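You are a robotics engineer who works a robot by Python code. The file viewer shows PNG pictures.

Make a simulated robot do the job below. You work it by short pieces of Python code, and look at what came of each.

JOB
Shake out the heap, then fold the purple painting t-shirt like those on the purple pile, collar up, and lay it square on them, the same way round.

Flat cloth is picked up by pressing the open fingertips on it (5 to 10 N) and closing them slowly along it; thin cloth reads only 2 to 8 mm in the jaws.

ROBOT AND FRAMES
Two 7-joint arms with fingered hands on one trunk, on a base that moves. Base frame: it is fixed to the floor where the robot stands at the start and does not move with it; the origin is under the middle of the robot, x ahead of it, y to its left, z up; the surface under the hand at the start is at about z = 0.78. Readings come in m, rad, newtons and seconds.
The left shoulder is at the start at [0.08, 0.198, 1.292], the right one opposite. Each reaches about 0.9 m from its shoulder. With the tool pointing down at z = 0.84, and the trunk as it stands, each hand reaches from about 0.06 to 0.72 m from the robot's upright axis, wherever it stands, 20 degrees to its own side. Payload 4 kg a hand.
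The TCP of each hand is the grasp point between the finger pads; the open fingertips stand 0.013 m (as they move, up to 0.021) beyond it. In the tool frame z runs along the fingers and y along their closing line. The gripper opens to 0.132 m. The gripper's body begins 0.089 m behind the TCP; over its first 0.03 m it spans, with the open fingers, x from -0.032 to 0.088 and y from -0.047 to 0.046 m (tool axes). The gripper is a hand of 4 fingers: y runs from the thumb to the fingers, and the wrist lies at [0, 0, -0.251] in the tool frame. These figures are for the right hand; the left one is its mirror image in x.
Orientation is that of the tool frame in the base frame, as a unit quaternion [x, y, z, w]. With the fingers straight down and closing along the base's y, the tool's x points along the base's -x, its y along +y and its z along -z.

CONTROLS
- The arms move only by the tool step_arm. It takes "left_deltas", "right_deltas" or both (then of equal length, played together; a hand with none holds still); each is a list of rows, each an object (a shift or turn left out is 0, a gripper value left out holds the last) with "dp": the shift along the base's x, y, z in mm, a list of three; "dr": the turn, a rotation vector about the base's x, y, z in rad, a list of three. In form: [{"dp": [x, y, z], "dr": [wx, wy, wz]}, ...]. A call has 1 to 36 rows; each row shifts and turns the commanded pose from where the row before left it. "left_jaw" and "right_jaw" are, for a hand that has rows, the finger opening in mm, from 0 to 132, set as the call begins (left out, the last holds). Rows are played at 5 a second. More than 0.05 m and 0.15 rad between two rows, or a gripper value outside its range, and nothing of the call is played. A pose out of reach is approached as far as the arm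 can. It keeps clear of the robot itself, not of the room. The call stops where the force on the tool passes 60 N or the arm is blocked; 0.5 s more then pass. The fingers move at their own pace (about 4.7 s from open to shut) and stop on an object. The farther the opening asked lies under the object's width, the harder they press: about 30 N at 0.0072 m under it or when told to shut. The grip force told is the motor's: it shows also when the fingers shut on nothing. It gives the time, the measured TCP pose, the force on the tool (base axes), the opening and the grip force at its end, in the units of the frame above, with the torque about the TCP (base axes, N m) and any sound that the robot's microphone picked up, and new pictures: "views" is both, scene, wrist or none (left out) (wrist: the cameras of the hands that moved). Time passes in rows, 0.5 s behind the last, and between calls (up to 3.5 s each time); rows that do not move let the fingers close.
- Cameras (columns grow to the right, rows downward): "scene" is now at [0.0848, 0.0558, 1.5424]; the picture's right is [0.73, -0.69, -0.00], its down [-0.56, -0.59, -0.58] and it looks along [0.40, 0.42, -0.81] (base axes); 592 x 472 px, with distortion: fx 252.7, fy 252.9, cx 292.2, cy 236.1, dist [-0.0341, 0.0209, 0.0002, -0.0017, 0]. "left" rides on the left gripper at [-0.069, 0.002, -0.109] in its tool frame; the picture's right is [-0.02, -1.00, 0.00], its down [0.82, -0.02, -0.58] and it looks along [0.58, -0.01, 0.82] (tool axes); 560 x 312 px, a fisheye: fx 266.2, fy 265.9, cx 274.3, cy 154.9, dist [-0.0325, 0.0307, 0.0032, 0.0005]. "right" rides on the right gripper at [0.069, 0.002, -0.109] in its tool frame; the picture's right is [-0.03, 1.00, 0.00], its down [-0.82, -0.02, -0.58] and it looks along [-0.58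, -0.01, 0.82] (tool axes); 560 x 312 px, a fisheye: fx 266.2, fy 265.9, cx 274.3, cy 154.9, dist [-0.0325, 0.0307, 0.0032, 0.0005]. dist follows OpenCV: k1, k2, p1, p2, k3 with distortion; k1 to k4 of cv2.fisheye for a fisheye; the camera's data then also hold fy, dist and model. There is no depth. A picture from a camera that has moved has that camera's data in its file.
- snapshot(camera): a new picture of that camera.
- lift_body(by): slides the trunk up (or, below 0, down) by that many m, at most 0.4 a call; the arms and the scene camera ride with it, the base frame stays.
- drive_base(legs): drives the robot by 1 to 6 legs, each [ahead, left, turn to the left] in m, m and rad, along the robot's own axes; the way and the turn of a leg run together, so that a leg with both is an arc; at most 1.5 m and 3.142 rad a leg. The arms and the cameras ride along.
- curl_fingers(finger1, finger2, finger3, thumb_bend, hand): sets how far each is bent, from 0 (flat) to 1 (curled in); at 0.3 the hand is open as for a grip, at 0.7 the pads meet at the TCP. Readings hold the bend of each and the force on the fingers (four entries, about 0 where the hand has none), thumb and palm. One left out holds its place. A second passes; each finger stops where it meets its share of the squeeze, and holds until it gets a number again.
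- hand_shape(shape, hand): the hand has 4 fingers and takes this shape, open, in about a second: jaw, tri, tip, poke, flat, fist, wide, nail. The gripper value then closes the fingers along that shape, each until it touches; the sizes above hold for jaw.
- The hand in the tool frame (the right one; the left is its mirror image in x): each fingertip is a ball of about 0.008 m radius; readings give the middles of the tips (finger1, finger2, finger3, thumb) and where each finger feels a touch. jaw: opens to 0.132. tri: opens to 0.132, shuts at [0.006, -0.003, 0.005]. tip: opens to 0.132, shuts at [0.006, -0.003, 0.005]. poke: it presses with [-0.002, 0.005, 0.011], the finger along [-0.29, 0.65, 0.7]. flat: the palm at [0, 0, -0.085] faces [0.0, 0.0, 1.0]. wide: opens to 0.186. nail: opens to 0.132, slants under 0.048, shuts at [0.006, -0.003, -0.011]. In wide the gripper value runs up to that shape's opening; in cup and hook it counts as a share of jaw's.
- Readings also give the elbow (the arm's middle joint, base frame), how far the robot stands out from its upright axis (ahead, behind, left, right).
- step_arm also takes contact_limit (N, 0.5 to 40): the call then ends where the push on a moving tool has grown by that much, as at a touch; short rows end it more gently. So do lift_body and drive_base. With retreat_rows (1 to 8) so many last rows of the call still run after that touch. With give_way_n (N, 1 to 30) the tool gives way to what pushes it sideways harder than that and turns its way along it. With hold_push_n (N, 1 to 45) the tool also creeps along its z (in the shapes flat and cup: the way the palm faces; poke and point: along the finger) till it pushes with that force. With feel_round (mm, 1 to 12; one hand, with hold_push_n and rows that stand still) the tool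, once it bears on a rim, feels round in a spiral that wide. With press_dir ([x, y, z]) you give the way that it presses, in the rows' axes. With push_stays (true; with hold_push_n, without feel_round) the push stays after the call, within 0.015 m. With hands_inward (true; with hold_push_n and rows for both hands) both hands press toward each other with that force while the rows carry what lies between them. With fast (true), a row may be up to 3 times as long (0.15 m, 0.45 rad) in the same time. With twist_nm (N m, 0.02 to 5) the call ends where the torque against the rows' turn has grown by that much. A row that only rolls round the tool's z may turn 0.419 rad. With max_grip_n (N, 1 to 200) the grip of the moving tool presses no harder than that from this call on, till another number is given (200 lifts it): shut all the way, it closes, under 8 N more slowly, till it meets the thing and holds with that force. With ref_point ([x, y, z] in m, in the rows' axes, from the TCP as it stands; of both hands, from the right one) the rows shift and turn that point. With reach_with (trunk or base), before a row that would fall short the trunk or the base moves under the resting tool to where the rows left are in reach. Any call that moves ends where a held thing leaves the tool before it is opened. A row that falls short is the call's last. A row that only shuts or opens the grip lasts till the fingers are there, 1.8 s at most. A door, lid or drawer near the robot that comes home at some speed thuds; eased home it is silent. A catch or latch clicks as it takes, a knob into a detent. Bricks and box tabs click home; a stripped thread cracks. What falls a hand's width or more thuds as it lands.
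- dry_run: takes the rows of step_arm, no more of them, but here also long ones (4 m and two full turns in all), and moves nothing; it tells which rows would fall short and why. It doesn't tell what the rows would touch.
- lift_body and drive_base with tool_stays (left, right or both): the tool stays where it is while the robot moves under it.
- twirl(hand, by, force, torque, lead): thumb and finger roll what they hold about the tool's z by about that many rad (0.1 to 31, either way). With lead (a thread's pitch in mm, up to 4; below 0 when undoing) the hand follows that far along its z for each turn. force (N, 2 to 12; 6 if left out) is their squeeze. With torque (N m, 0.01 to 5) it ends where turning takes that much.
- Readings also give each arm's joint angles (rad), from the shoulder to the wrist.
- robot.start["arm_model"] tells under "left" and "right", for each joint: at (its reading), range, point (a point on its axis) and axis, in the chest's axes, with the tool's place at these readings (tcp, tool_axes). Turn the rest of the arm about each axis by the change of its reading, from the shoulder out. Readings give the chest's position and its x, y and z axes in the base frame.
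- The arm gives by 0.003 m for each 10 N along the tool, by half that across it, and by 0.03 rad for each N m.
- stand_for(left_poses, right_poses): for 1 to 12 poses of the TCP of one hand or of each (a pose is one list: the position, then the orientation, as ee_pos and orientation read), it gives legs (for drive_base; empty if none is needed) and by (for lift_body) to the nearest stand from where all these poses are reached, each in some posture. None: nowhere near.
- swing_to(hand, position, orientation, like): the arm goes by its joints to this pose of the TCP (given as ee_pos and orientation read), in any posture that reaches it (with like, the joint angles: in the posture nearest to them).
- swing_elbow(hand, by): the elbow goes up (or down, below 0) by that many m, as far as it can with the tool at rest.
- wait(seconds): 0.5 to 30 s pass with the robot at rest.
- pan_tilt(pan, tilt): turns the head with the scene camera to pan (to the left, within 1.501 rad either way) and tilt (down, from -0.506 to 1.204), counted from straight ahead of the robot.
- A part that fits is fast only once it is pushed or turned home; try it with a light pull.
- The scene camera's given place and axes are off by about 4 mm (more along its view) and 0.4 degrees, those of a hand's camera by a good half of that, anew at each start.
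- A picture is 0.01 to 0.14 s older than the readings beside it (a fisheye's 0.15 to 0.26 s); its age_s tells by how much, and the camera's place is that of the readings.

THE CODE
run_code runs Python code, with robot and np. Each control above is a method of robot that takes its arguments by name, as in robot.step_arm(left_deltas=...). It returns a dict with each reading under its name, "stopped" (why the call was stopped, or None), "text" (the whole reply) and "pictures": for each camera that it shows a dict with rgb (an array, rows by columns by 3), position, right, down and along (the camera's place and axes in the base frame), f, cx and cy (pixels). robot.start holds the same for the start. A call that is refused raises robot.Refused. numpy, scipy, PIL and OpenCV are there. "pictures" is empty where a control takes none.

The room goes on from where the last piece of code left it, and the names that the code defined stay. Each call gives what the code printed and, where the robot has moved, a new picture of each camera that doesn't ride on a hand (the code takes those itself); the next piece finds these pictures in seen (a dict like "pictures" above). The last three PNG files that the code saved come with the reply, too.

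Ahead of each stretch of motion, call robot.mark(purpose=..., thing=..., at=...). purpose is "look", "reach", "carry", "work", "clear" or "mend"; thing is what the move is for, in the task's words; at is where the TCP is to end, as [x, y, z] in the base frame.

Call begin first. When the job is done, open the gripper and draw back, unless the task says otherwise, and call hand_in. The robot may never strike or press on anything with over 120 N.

Request:
begin()

```text
The code runs in /workdir/runs/start0.
clock: 0.0
left_ee_pos: [0.4003, 0.4951, 0.9776]
left_orientation: [0.0, 1.0, 0.0, 0.0]
left_force: [0.0, 0.0, 0.0]
left_ft_torque: [0.0, 0.0, 0.0]
left_grip_width: 0.1319
left_grasp_force: 0.0
left_shape: jaw
left_bend: [0.3, 0.3, 0.3, 0.3]
left_finger forces: [0.0, 0.0, 0.0, 0.0, 0.1, 0.0]
left_fingertips: [[-0.0185, 0.0737, 0.0041], [0.0174, 0.0741, 0.0048], [0.018, -0.0745, 0.0045], [-0.018, -0.0746, 0.005]]
left_joint angles: [0.75, -0.183, 1.599, 0.585, 1.112, -2.656, 1.932]
left_elbow: [0.183, 0.294, 1.137]
right_ee_pos: [0.6327, 0.0646, 1.0082]
right_orientation: [0.0, 1.0, -0.001, -0.001]
right_force: [0.0, 0.0, 0.0]
right_ft_torque: [0.0, 0.0, 0.0]
right_grip_width: 0.1319
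right_grasp_force: 0.1
right_shape: jaw
right_bend: [0.3, 0.3, 0.3, 0.3]
right_finger forces: [0.0, 0.1, 0.0, 0.0, 0.0, 0.1]
right_fingertips: [[0.0175, 0.074, 0.0053], [-0.0182, 0.0738, 0.0052], [-0.0179, -0.0742, 0.0048], [0.0187, -0.0737, 0.005]]
right_joint angles: [-0.442, 0.948, 0.419, 0.539, 2.197, 2.449, 1.068]
right_elbow: [0.358, -0.066, 1.195]
trunk travel left (down, up): [-0.702, 0.138]
robot x, y, heading: [-0.0023, 0.0012, -0.001]
stands out: [0.69, 0.28, 0.58, 0.29]
chest position: [0.0035, 0.0021, 1.2922]
chest axes: [[1.0, 0.0, -0.0027], [0.0, 1.0, -0.0016], [0.0027, 0.0016, 1.0]]
head pan, tilt: [0.812, 0.949]
at 0 s; pictures: scene
```

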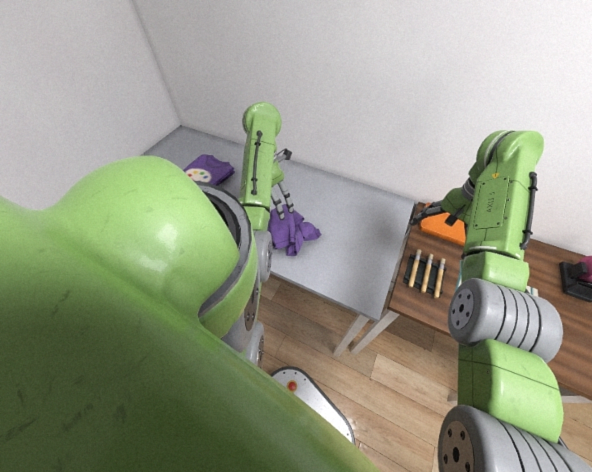

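```python
from PIL import Image
import cv2, json
print(robot.start.keys())
def save(p,name,s=2):
    im=Image.fromarray(p['rgb']); im=im.resize((int(im.width*s),int(im.height*s)),Image.LANCZOS); im.save(name)
for c in ['scene','left','right']:
    r=robot.snapshot(camera=c)
    p=r['pictures'][c]
    print(c,{k:v for k,v in p.items() if k!='rgb'})
    save(p,c+'.png',2)
print(r['text'])
print(robot.start['arm_model'])
```

```text
dict_keys(['stopped', 'text', 'clock', 'left_ee_pos', 'left_orientation', 'left_force', 'left_ft_torque', 'left_grip_width', 'left_grasp_force', 'left_shape', 'left_bend', 'left_finger forces', 'left_fingertips', 'left_joint angles', 'left_elbow', 'right_ee_pos', 'right_orientation', 'right_force', 'right_ft_torque', 'right_grip_width', 'right_grasp_force', 'right_shape', 'right_bend', 'right_finger forces', 'right_fingertips', 'right_joint angles', 'right_elbow', 'trunk travel left (down, up)', 'robot x, y, heading', 'stands out', 'chest position', 'chest axes', 'head pan, tilt', 'pictures', 'arm_model'])
scene {'position': array([0.0848, 0.0558, 1.5424]), 'right': array([ 0.7256, -0.6881, -0.0009]), 'down': array([-0.5608, -0.5906, -0.5803]), 'along': array([ 0.3988,  0.4216, -0.8144]), 'f': 252.7, 'cx': 292.2, 'cy': 236.1, 'fy': 252.9, 'dist': array([-0.0341,  0.0209,  0.0002, -0.0017,  0.    ]), 'model': 'radial', 'age_s': 0.039}
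left {'position': array([0.4687, 0.4972, 1.0872]), 'right': array([ 0.0248, -0.9997, -0.0013]), 'down': array([-0.8161, -0.021 ,  0.5776]), 'along': array([-0.5774, -0.0133, -0.8164]), 'f': 266.2, 'cx': 274.3, 'cy': 154.9, 'fy': 265.9, 'dist': array([-0.0325,  0.0307,  0.0032,  0.0005]), 'model': 'fisheye', 'age_s': 0.23}
right {'position': array([0.5642, 0.066 , 1.1184]), 'right': array([2.560e-02, 9.997e-01, 2.000e-04]), 'down': array([ 0.8168, -0.021 ,  0.5765]), 'along': array([ 0.5763, -0.0146, -0.8171]), 'f': 266.2, 'cx': 274.3, 'cy': 154.9, 'fy': 265.9, 'dist': array([-0.0325,  0.0307,  0.0032,  0.0005]), 'model': 'fisheye', 'age_s': 0.221}
taken
{'left': {'at': [0.75032, -0.18309, 1.59837, 0.58469, 1.11195, -2.65657, 1.93173], 'range': [[-1.8675, 1.8675], [-1.15192, 2.16421], [-0.45379, 1.65806], [0.03491, 2.56563], [-2.86234, 2.86234], [-2.86234, 2.86234], [-3.00197, 3.00197]], 'point': [[0.0762, 0.1953, 0.1007], [0.0765, 0.1954, 0.0007], [0.0546, 0.1749, -0.1646], [0.18, 0.2918, -0.1545], [0.2559, 0.3625, -0.1463], [0.3937, 0.491, -0.0594], [0.394, 0.4913, -0.1294]], 'axis': [[-0.0027, -0.0016, 1.0], [0.6818, -0.7315, 0.0007], [0.6818, -0.7315, 0.0007], [0.6818, -0.7315, 0.0007], [-0.664, -0.6193, -0.4189], [-0.3088, -0.8117, 0.4957], [-0.0053, -0.0035, 1.0]], 'slides': [False, False, False, False, False, False, False], 'tcp': [0.395, 0.4919, -0.3107], 'tool_axes': [[-1.0, 0.0005, -0.0053], [0.0005, 1.0, 0.0035], [0.0053, 0.0035, -1.0]]}, 'right': {'at': [-0.44244, 0.94719, 0.41905, 0.53861, 2.19667, 2.448, 1.06849], 'range': [[-1.8675, 1.8675], [-1.15192, 2.16421], [-0.45379, 1.65806], [0.03491, 2.56563], [-2.86234, 2.86234], [-2.86234, 2.86234], [-3.00197, 3.00197]], 'point': [[0.0762, -0.1998, 0.1001], [0.0765, -0.1996, 0.0], [0.2, -0.1411, -0.0976], [0.3552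, -0.0676, -0.0959], [0.4492, -0.023, -0.0976], [0.6262, 0.0608, -0.029], [0.6265, 0.0609, -0.099]], 'axis': [[0.0027, 0.0016, -1.0], [0.4281, -0.9037, -0.0003], [0.4281, -0.9037, -0.0003], [0.4281, -0.9037, -0.0003], [0.8529, 0.4039, 0.3308], [0.4192, 0.76, -0.4967], [0.0041, 0.0023, -1.0]], 'slides': [False, False, False, False, False, False, False], 'tcp': [0.6272, 0.0614, -0.2804], 'tool_axes': [[-1.0, 0.0003, -0.004], [0.0003, 1.0, 0.0023], [0.0041, 0.0023, -1.0]]}}
at 0 s; pictures: scene.png, left.png, right.png
```

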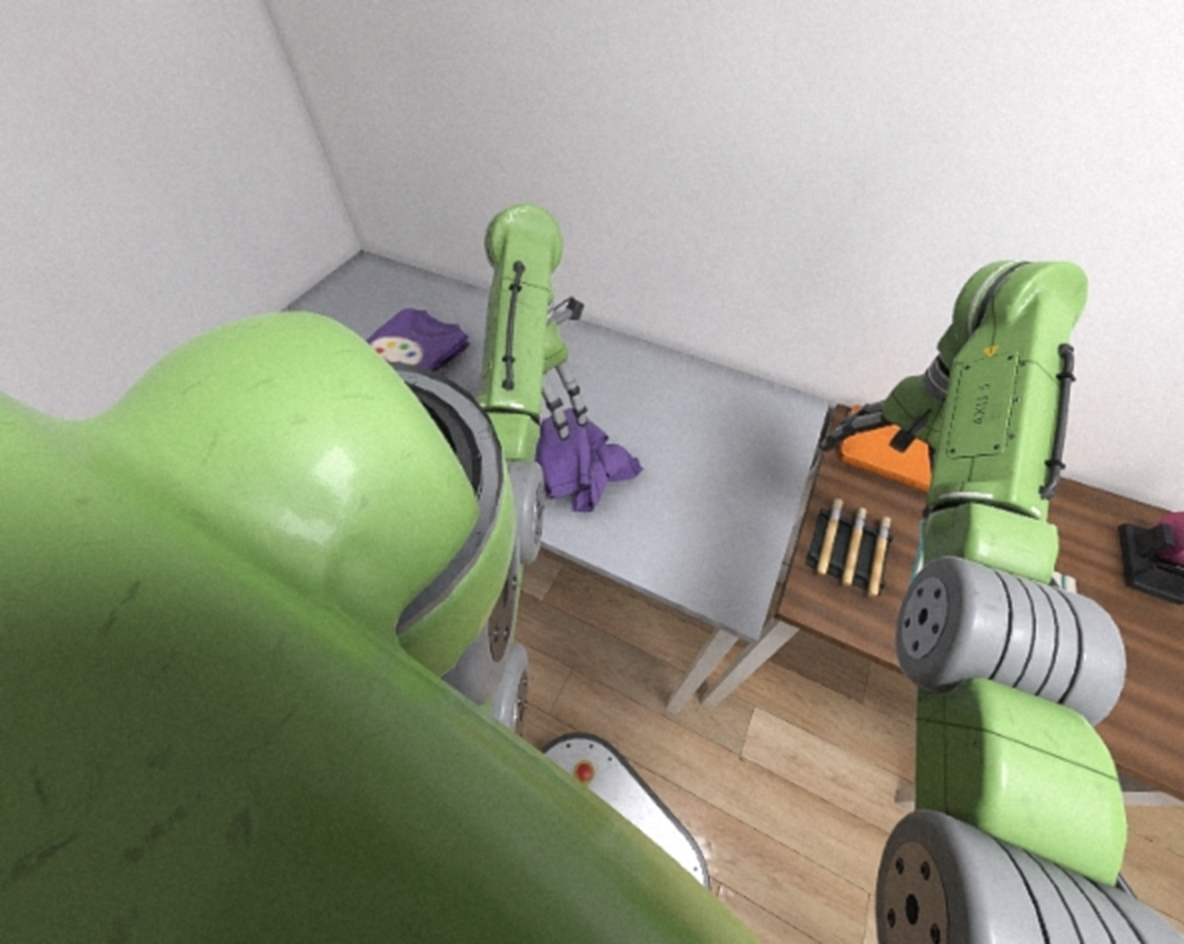

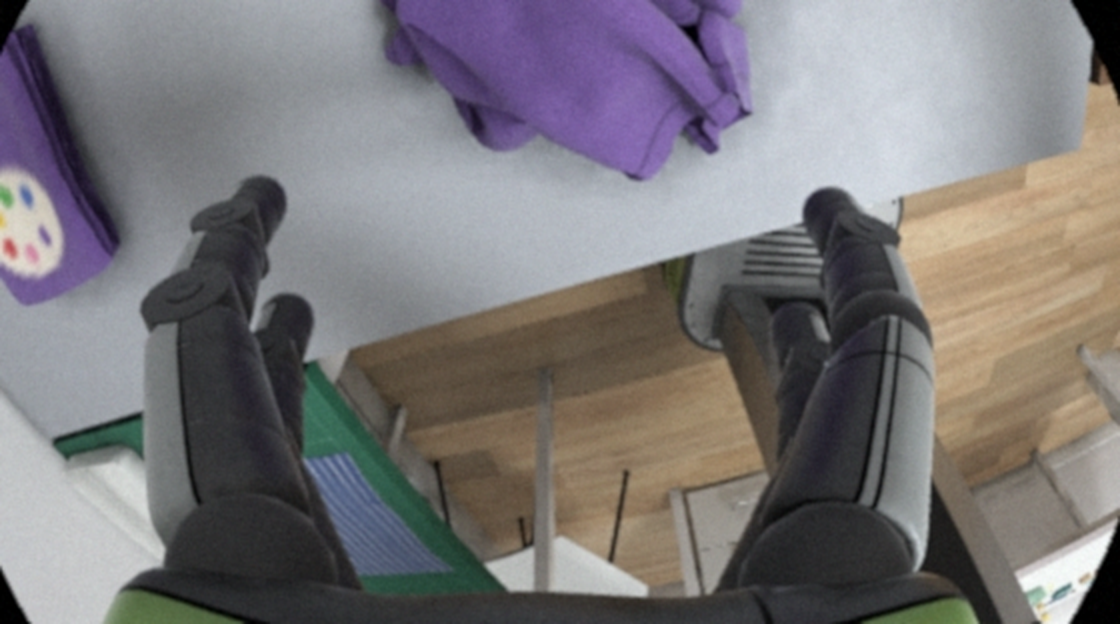

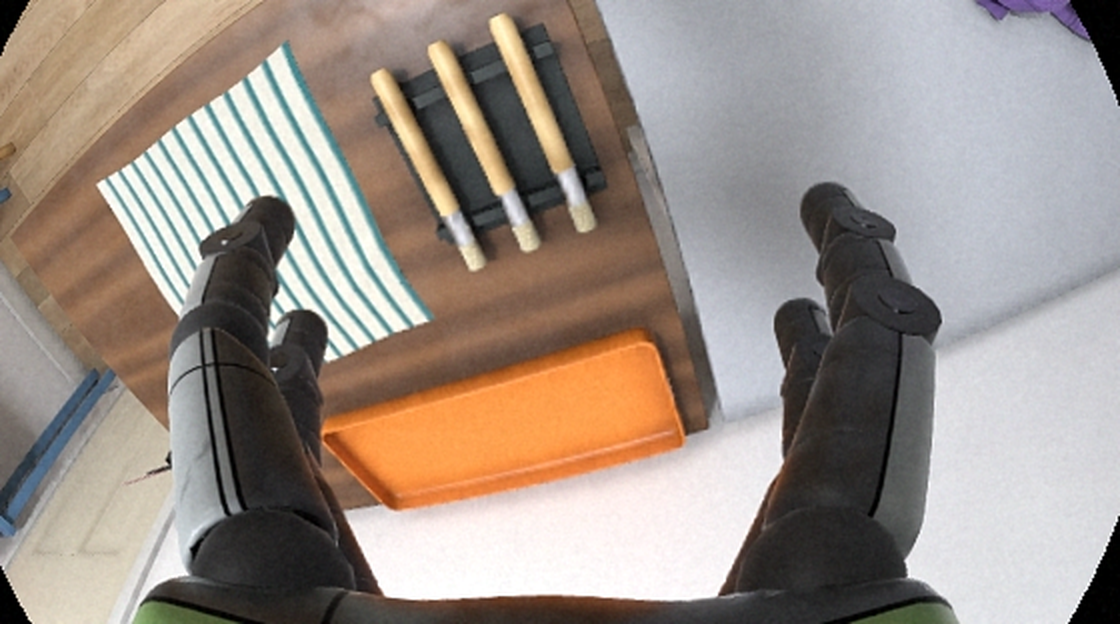

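```python
from scipy.spatial.transform import Rotation as Rot
def proj(p,P):
    P=np.asarray(P,float); sh=P.shape[:-1]; P=P.reshape(-1,3)-p['position']
    x=P@p['right'];y=P@p['down'];z=P@p['along']
    d=p['dist']
    if p['model']=='fisheye':
        r=np.hypot(x,y)+1e-12; th=np.arctan2(r,z)
        td=th*(1+d[0]*th**2+d[1]*th**4+d[2]*th**6+d[3]*th**8)
        u=td*x/r; v=td*y/r
        bad=th>1.45
    else:
        bad=z<0.02
        z=np.where(bad,1,z)
        a=x/z;b=y/z;r2=a*a+b*b
        k=1+d[0]*r2+d[1]*r2**2+d[4]*r2**3
        u=a*k+2*d[2]*a*b+d[3]*(r2+2*a*a); v=b*k+d[2]*(r2+2*b*b)+2*d[3]*a*b
    o=np.stack([p['f']*u+p['cx'],p['fy']*v+p['cy']],-1); o[bad]=-1e4
    return o.reshape(sh+(2,))
def ray(p,uv):
    K=np.array([[p['f'],0,p['cx']],[0,p['fy'],p['cy']],[0,0,1]])
    uv=np.asarray(uv,float).reshape(-1,1,2)
    if p['model']=='fisheye':
        n=cv2.fisheye.undistortPoints(uv,K,np.array(p['dist']))
    else: n=cv2.undistortPoints(uv,K,np.array(p['dist']))
    n=n.reshape(-1,2)
    d=n[:,:1]*p['right']+n[:,1:]*p['down']+p['along']
    return d/np.linalg.norm(d,axis=1,keepdims=True)
def hit(p,uv,z=0.78):
    d=ray(p,uv); t=(z-p['position'][2])/d[:,2]
    o=p['position']+d*t[:,None]
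    return o[0] if len(o)==1 else o
def tri(obs):
    A=np.zeros((3,3));b=np.zeros(3)
    for p,uv in obs:
        d=ray(p,uv)[0];M=np.eye(3)-np.outer(d,d);A+=M;b+=M@p['position']
    X=np.linalg.solve(A,b)
    return X,[np.round(proj(p,X)-np.array(uv),1) for p,uv in obs]
P0={c:robot.snapshot(camera=c)['pictures'][c] for c in ['scene','left','right']}
p=P0['scene']
for n,uv in dict(backleft=(181.5,125.5),backright=(414,202.5),frontright=(378,320),frontedge=(271,274),leftedge=(143,155),heap=(292,232),pile=(208,170)).items():
    print(n,hit(p,uv).round(3))
p=P0['left']
for n,uv in dict(fl=(28,220),f1=(175,175),f2=(450,100),fr=(540,75)).items():
    print(n,hit(p,uv).round(3))
p=P0['right']
print(hit(p,(362,211)))
print(tri([(P0['scene'],(414,202.5)),(P0['right'],(362,211))]))
print(tri([(P0['scene'],(378,320)),(P0['left'],(540,75))]))
```

```text
backleft [0.53  1.403 0.78 ]
backright [0.941 0.227 0.78 ]
frontright [0.432 0.047 0.78 ]
frontedge [0.3   0.386 0.78 ]
leftedge [0.266 1.301 0.78 ]
heap [0.471 0.465 0.78 ]
pile [0.434 0.985 0.78 ]
fl [0.007 1.185 0.78 ]
f1 [0.208 0.648 0.78 ]
f2 [0.356 0.239 0.78 ]
fr [0.43  0.044 0.78 ]
[0.94175092 0.22808191 0.78      ]
(array([0.93887055, 0.22695218, 0.78204457]), [array([ 0.1, -0.1]), array([-0. , -0.2])])
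(array([0.4306368 , 0.0472963 , 0.78251995]), [array([-0.2,  0.1]), array([ 0.2, -0.2])])
at 0 s; pictures: none, as the robot has not moved
```

```python
TH=np.radians(19.7); O=np.array([0.431,0.047,0.0])
U=np.array([np.cos(TH),np.sin(TH),0]);V=np.array([-np.sin(TH),np.cos(TH),0]);Z=np.array([0,0,1.])
def W(u,v,z): return O+u*U+v*V+z*Z
def T(P):
    P=np.asarray(P,float)-O
    return np.stack([P@U,P@V,P@Z],-1)
def top(p,ur=(-0.1,0.6),vr=(-0.1,1.3),z=0.78,res=0.00125,grid=0.1,name=None):
    us=np.arange(ur[1],ur[0],-res);vs=np.arange(vr[1],vr[0],-res)
    G=O+us[:,None,None]*U+vs[None,:,None]*V+z*Z
    m=proj(p,G).astype(np.float32)
    im=cv2.remap(p['rgb'],m[...,0],m[...,1],cv2.INTER_CUBIC)
    if grid:
        ov=im.copy()
        for u in np.arange(np.ceil(ur[0]/grid-1e-6)*grid,ur[1],grid):
            y=int(round((ur[1]-u)/res)); cv2.line(ov,(0,y),(im.shape[1],y),(255,255,0),1)
        for v in np.arange(np.ceil(vr[0]/grid-1e-6)*grid,vr[1],grid):
            x=int(round((vr[1]-v)/res)); cv2.line(ov,(x,0),(x,im.shape[0]),(255,255,0),1)
        im=cv2.addWeighted(im,0.72,ov,0.28,0)
        for u in np.arange(np.ceil(ur[0]/grid-1e-6)*grid,ur[1],grid):
            y=int(round((ur[1]-u)/res)); cv2.putText(im,'%.2f'%u,(2,y-2),0,0.4,(255,0,0),1)
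        for v in np.arange(np.ceil(vr[0]/grid-1e-6)*grid,vr[1],grid):
            x=int(round((vr[1]-v)/res)); cv2.putText(im,'%.2f'%v,(x+2,12),0,0.4,(255,0,0),1)
    if name: Image.fromarray(im).save(name)
    return im
top(P0['scene'],name='a.png');top(P0['left'],ur=(-0.7,0.5),vr=(-0.1,1.4),res=0.0015,name='b.png')
```

```text
at 0 s; pictures: a.png, b.png
```

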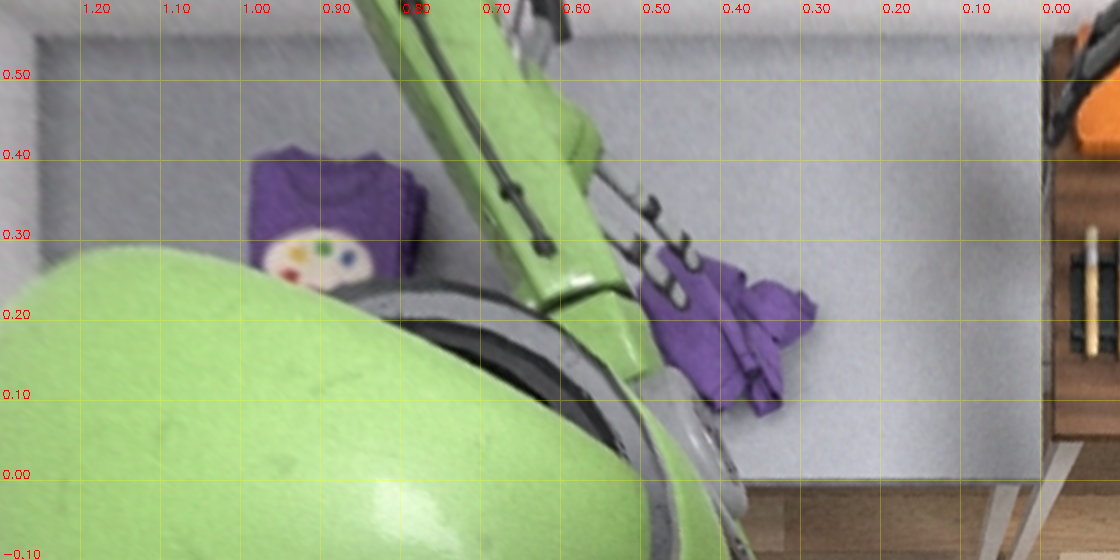

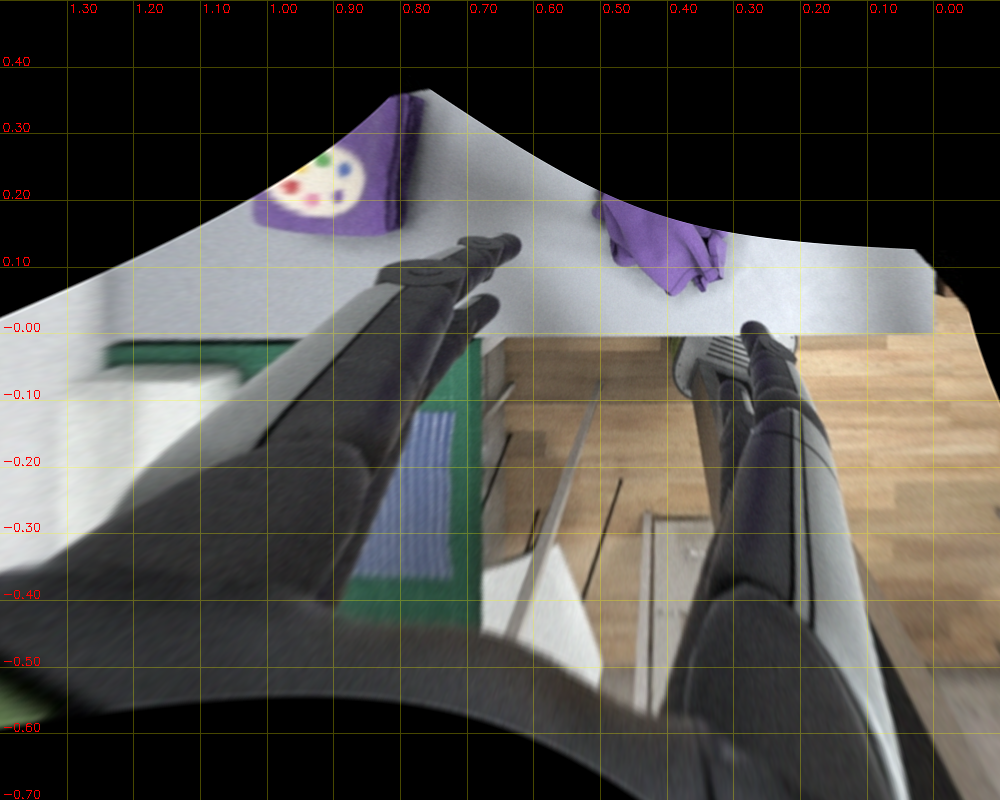

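```python
p=P0['left']
for n,uv in dict(pole_foot=(272,185),blk1=(313,236),blk2=(219,232),blk3=(260,259),cab=(336,246),greenleg=(200,205),base_l=(342,140),base_l2=(355,174),col=(362,145)).items():
    print(n,T(hit(p,uv,0.0)).round(2),T(hit(p,uv,0.25)).round(2), hit(p,uv,0.25).round(2))
p=P0['scene']
for n,uv in dict(base=(290,368),base2=(354,430),leg=(337,355)).items():
    print(n,hit(p,uv,0.0).round(2),hit(p,uv,0.25).round(2),T(hit(p,uv,0.0)).round(2))
top(P0['left'],ur=(-1.6,0.4),vr=(-0.6,1.4),z=0,res=0.002,grid=0.2,name='b.png')
im=Image.fromarray(P0['left']['rgb']).crop((130,90,560,312)).resize((1290,666),Image.LANCZOS);im.save('a.png')
print(T([0,0,0]))
```

```text
pole_foot [-0.73  0.73  0.  ] [-0.52  0.66  0.25] [-0.28  0.49  0.25]
blk1 [-1.26  0.62  0.  ] [-0.93  0.57  0.25] [-0.63  0.27  0.25]
blk2 [-1.03  1.2   0.  ] [-0.75  1.02  0.25] [-0.62  0.76  0.25]
blk3 [-1.42  1.06  0.  ] [-1.05  0.91  0.25] [-0.86  0.55  0.25]
cab [-1.44  0.48  0.  ] [-1.07  0.47  0.25] [-0.73  0.13  0.25]
greenleg [-0.76  1.2   0.  ] [-0.54  1.02  0.25] [-0.42  0.82  0.25]
base_l [-0.56  0.31  0.  ] [-0.39  0.33  0.25] [-0.05  0.23  0.25]
base_l2 [-0.8   0.27  0.  ] [-0.57  0.31  0.25] [-0.21  0.14  0.25]
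col [-0.62  0.21  0.  ] [-0.44  0.26  0.25] [-0.07  0.14  0.25]
base [0.22 0.22 0.  ] [0.2  0.19 0.25] [-0.14  0.23  0.  ]
base2 [ 0.26 -0.2   0.  ] [ 0.23 -0.16  0.25] [-0.24 -0.17  0.  ]
leg [0.46 0.08 0.  ] [0.4  0.08 0.25] [0.04 0.02 0.  ]
[-0.42161728  0.10103894  0.        ]
at 0 s; pictures: b.png, a.png
```

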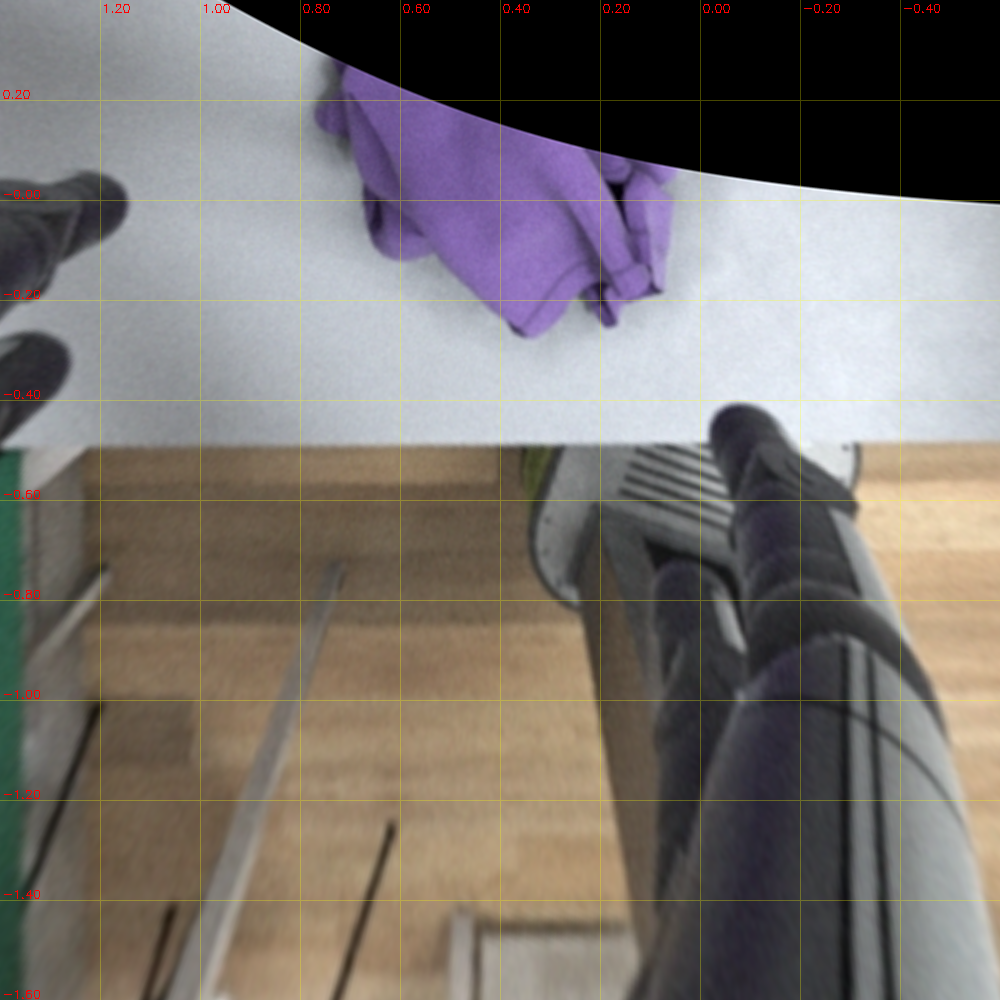

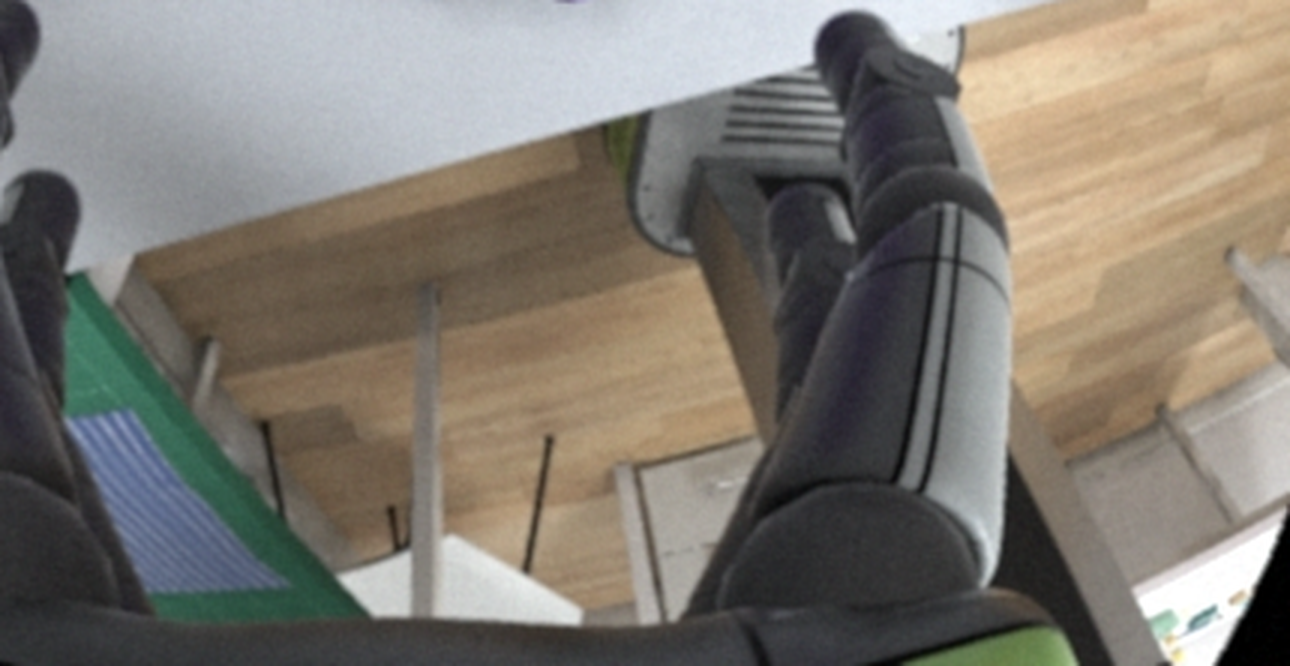

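```python
def leg_to(cur,tgt):
    x,y,h=cur; X,Y,H=tgt; th=H-h
    d=np.array([[np.cos(h),np.sin(h)],[-np.sin(h),np.cos(h)]])@np.array([X-x,Y-y])
    if abs(th)<1e-4: return [float(d[0]),float(d[1]),0.0]
    M=np.array([[np.sin(th),-(1-np.cos(th))],[1-np.cos(th),np.sin(th)]])/th
    a=np.linalg.solve(M,d); return [float(a[0]),float(a[1]),float(th)]
S=robot.start
tg=W(-0.29,0.35,0)
robot.mark(purpose='reach',thing='heap',at=[0.47,0.465,0.95])
lg=leg_to(S['robot x, y, heading'],(tg[0],tg[1],TH));print(lg)
r=robot.drive_base(legs=[lg]);print(r['text'])
r=robot.pan_tilt(pan=0.0,tilt=0.92);S=r
def snap(*cs):
    return [robot.snapshot(camera=c)['pictures'][c] for c in cs]
ps,pl,pr=snap('scene','left','right')
P1=dict(scene=ps,left=pl,right=pr)
save(ps,'scene.png');save(pl,'left.png');save(pr,'right.png')
print(T(list(r['robot x, y, heading'][:2])+[0]), r['robot x, y, heading'])
```

```text
[0.08945774418144872, 0.2675994245567835, 0.3448298626428829]
clock: 2.7
left_ee_pos: [0.243, 0.8793, 0.9772]
left_orientation: [-0.179, 0.984, -0.001, -0.001]
left_force: [0.0, 0.6, 0.1]
left_ft_torque: [-0.11, 0.15, 0.17]
left_grip_width: 0.1319
left_grasp_force: 0.0
left_shape: jaw
left_bend: [0.3, 0.3, 0.3, 0.3]
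left_finger forces: [0.1, 0.0, 0.0, 0.0, 0.0, 0.0]
left_fingertips: [[-0.0185, 0.0737, 0.0041], [0.0174, 0.0741, 0.0048], [0.018, -0.0745, 0.0045], [-0.018, -0.0746, 0.005]]
left_joint angles: [0.75, -0.185, 1.602, 0.583, 1.114, -2.658, 1.934]
left_elbow: [0.111, 0.614, 1.137]
right_ee_pos: [0.6121, 0.5583, 1.0079]
right_orientation: [-0.179, 0.984, -0.002, -0.001]
right_force: [-0.5, 0.8, 0.0]
right_ft_torque: [-0.22, -0.03, -0.05]
right_grip_width: 0.1319
right_grasp_force: 0.1
right_shape: jaw
right_bend: [0.3, 0.3, 0.3, 0.3]
right_finger forces: [0.0, 0.0, 0.1, 0.0, 0.0, 0.1]
right_fingertips: [[0.0175, 0.074, 0.0053], [-0.0182, 0.0738, 0.0052], [-0.0179, -0.0742, 0.0048], [0.0187, -0.0737, 0.005]]
right_joint angles: [-0.442, 0.951, 0.417, 0.536, 2.196, 2.447, 1.068]
right_elbow: [0.401, 0.339, 1.196]
trunk travel left (down, up): [-0.702, 0.138]
robot x, y, heading: [0.0429, 0.2714, 0.358]
stands out: [0.69, 0.28, 0.58, 0.28]
chest position: [0.0448, 0.2792, 1.2922]
chest axes: [[0.9362, 0.3513, -0.0029], [-0.3513, 0.9362, -0.0028], [0.0018, 0.0036, 1.0]]
head pan, tilt: [0.812, 0.949]
[-0.2896801  0.3419648  0.       ] [0.043, 0.2713, 0.358]
at 4 s; pictures: scene, scene.png, left.png, right.png
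```

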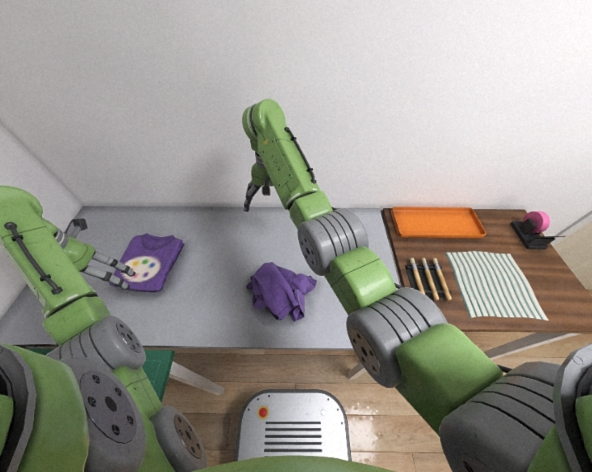

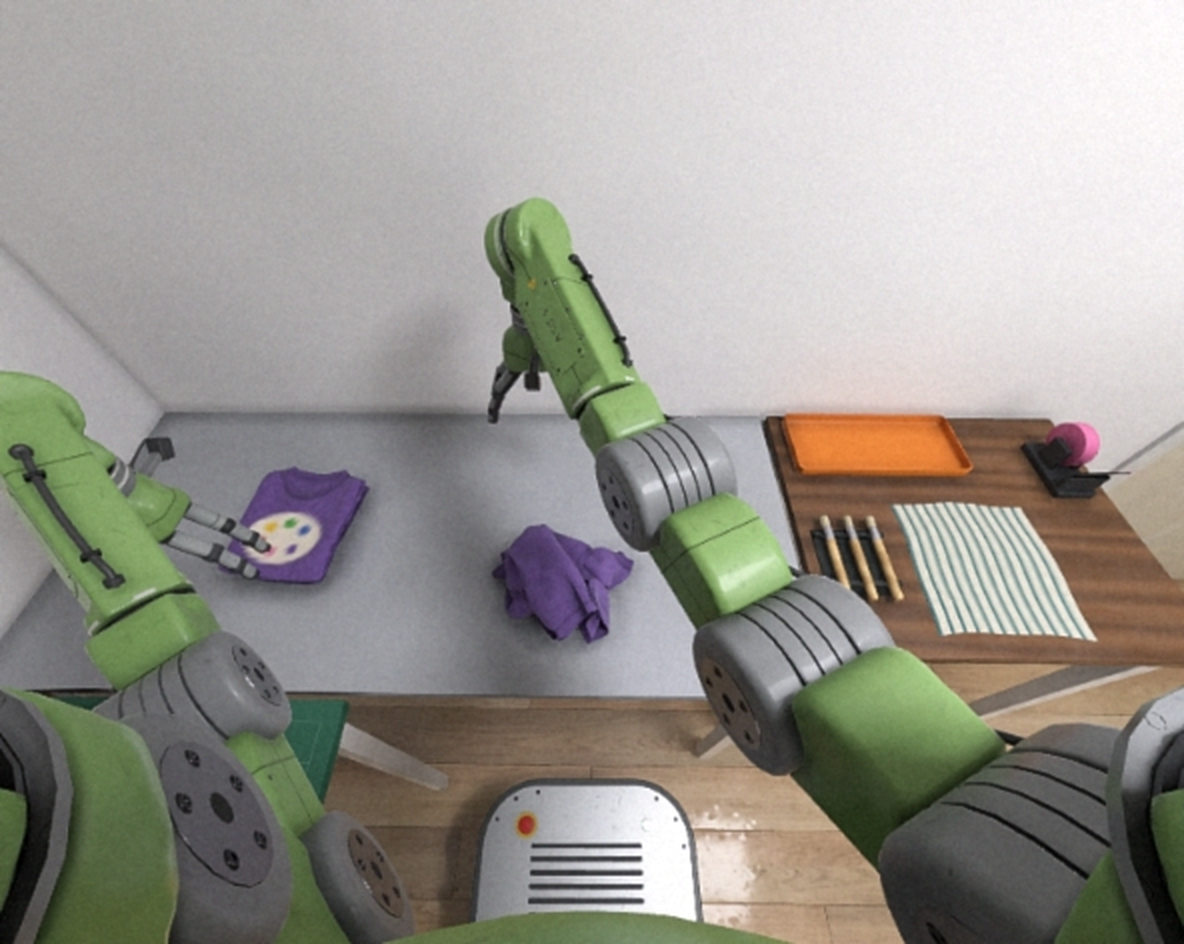

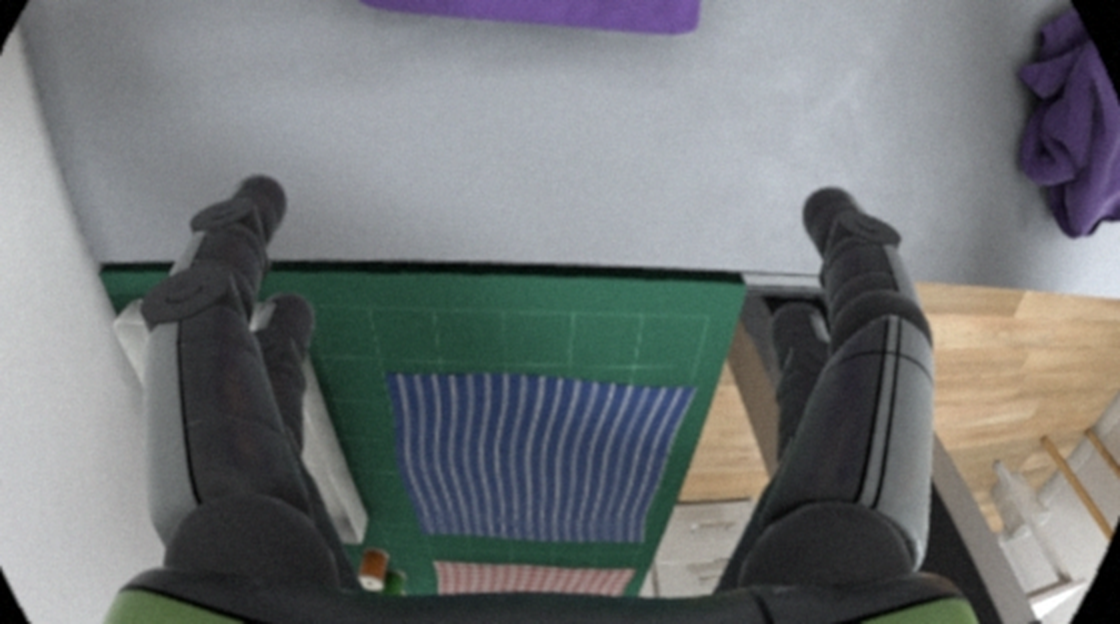

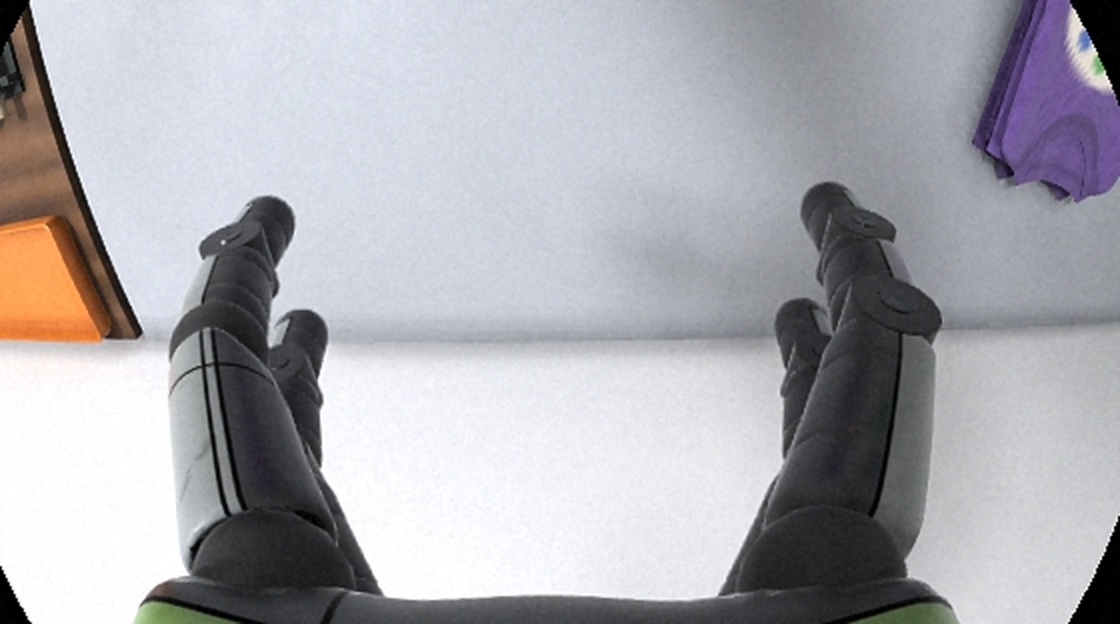

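```python
def avg(c,n=6):
    L=[robot.snapshot(camera=c)['pictures'][c] for i in range(n)]
    p=dict(L[-1]); p['rgb']=np.mean([l['rgb'].astype(float) for l in L],0).round().astype(np.uint8); return p
def crop(p,box,s,name,gam=1.0,tick=10):
    a=p['rgb'][box[1]:box[3],box[0]:box[2]].astype(float)/255
    a=(a**gam*255).astype(np.uint8)
    a=cv2.resize(a,None,fx=s,fy=s,interpolation=cv2.INTER_LANCZOS4)
    if tick:
        for x in range(-(-box[0]//tick)*tick,box[2],tick):
            X=int((x-box[0]+0.5)*s);cv2.line(a,(X,0),(X,6),(255,0,0),1);cv2.putText(a,str(x),(X-10,18),0,0.35,(255,0,0),1)
        for y in range(-(-box[1]//tick)*tick,box[3],tick):
            Y=int((y-box[1]+0.5)*s);cv2.line(a,(0,Y),(6,Y),(255,0,0),1);cv2.putText(a,str(y),(8,Y+4),0,0.35,(255,0,0),1)
    Image.fromarray(a).save(name)
ps=avg('scene',8);P1['scene']=ps
crop(ps,(235,250,330,330),10,'a.png',0.7)
crop(ps,(105,222,200,302),10,'b.png',0.7)
top(ps,name='c.png')
```

```text
at 4 s; pictures: a.png, b.png, c.png
```

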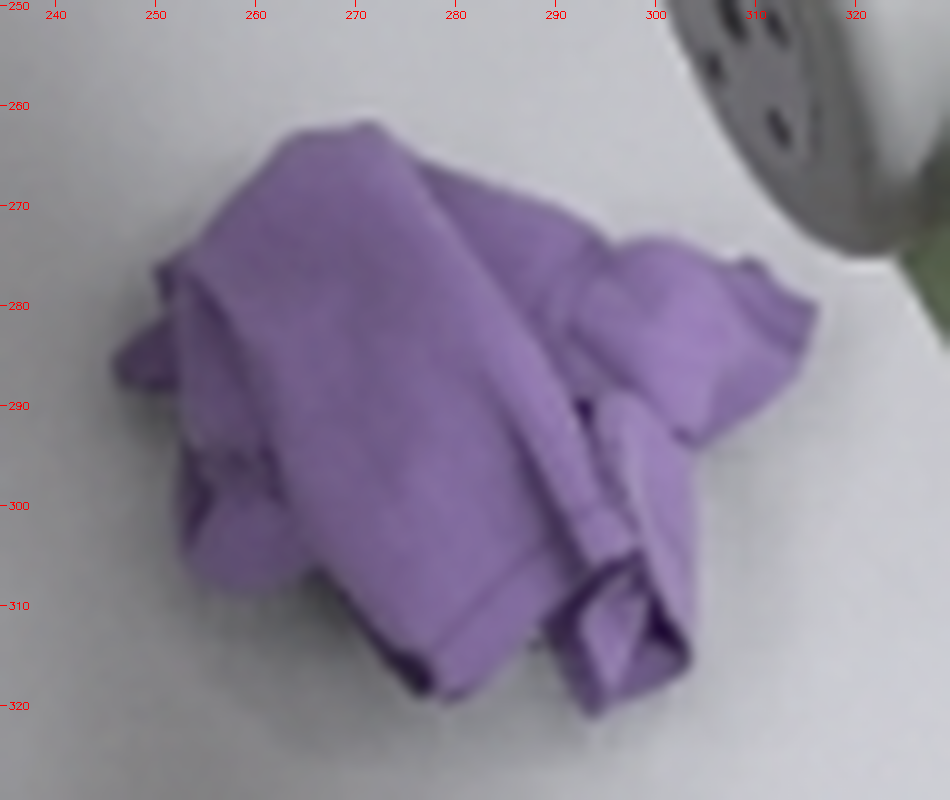

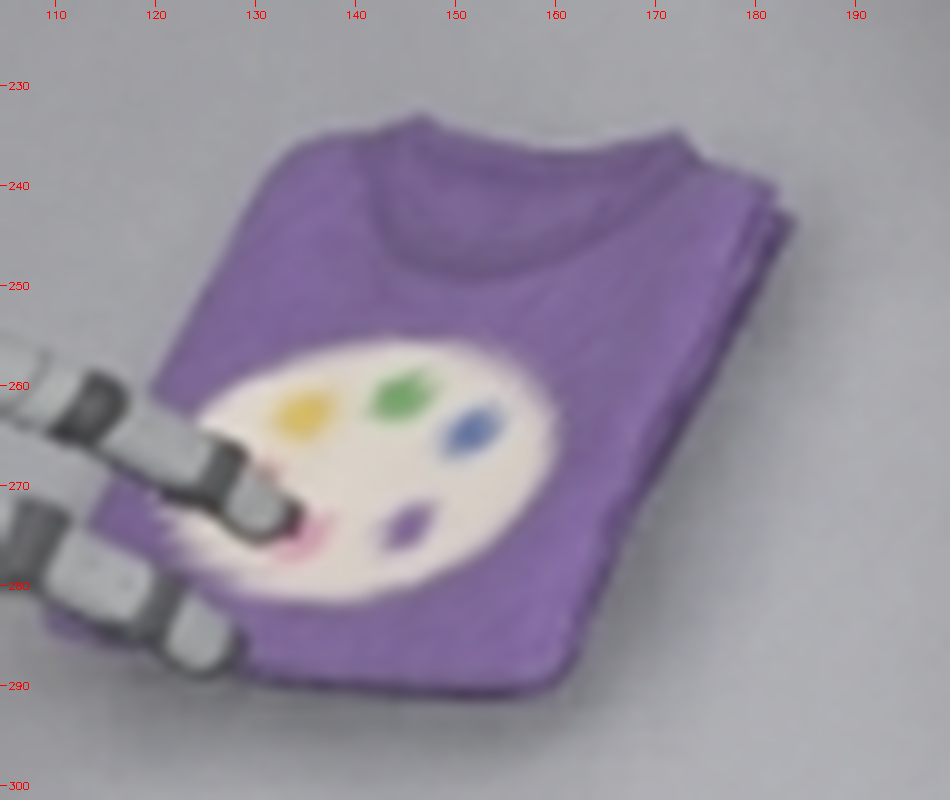

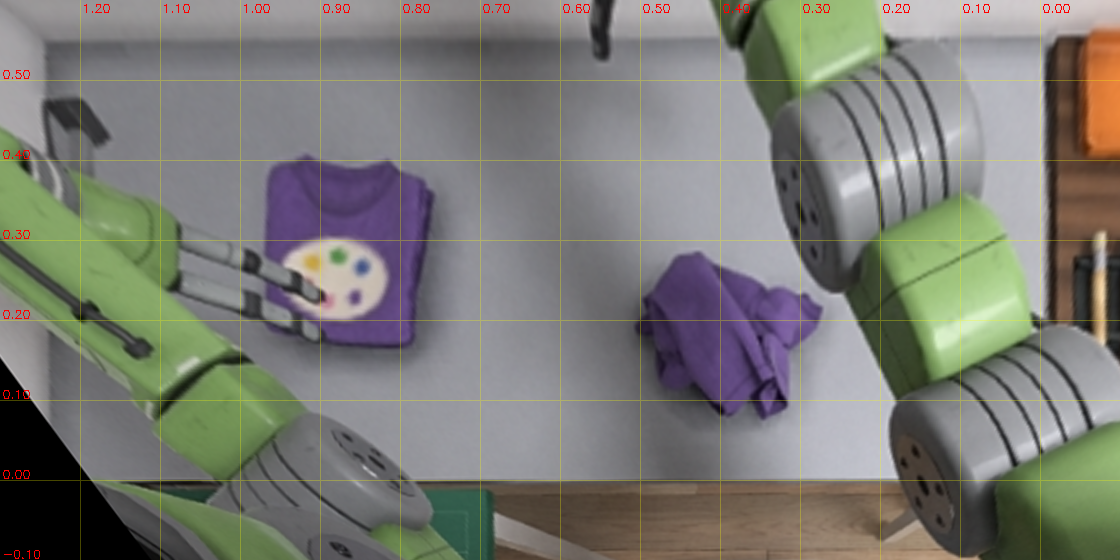

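```python
crop(P0['left'],(180,0,390,100),6,'a.png',0.8,20)
crop(P1['right'],(470,0,560,110),8,'b.png',0.8)
crop(P0['left'],(0,0,90,165),6,'c.png',0.8)
def blob(p,uv,col,r=5):
    x,y=int(round(uv[0])),int(round(uv[1]))
    a=p['rgb'][y-r:y+r+1,max(0,x-r):x+r+1].astype(float)
    if col=='g': w=a[...,1]-np.maximum(a[...,0],a[...,2])
    if col=='b': w=np.minimum(a[...,2]-a[...,0],(a[...,1]-a[...,0])*3)
    w=np.clip(w-0.3*w.max(),0,None)
    yy,xx=np.mgrid[y-r:y+r+1,max(0,x-r):x+r+1]
    return (float((w*xx).sum()/w.sum()),float((w*yy).sum()/w.sum()))
for col,o in dict(g=[(P1['scene'],(144.5,261)),(P0['left'],(5,97)),(P0['scene'],(202,173.5))],b=[(P1['scene'],(151.5,264.5)),(P0['left'],(13,97)),(P0['scene'],(205.5,177))]).items():
    ob=[(p,blob(p,uv,col,4)) for p,uv in o]
    X,e=tri(ob);print(col,[u for _,u in ob],T(X).round(3),e)
```

```text
g [(144.630164765526, 261.35361216730035), (2.673032137866791, 97.97065673032138), (201.60787282361844, 172.91672975018923)] [0.252 0.847 0.825] [array([-0.1,  0.2]), array([-1.8,  0.2]), array([0.3, 0.6])]
b [(151.64705882352942, 264.7), (12.638671262926982, 97.31808210592293), (204.9722222222222, 176.52777777777777)] [0.24  0.819 0.825] [array([-0.2,  0.1]), array([-1.7,  0.3]), array([0.4, 0.6])]
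at 4 s; pictures: a.png, b.png, c.png
```

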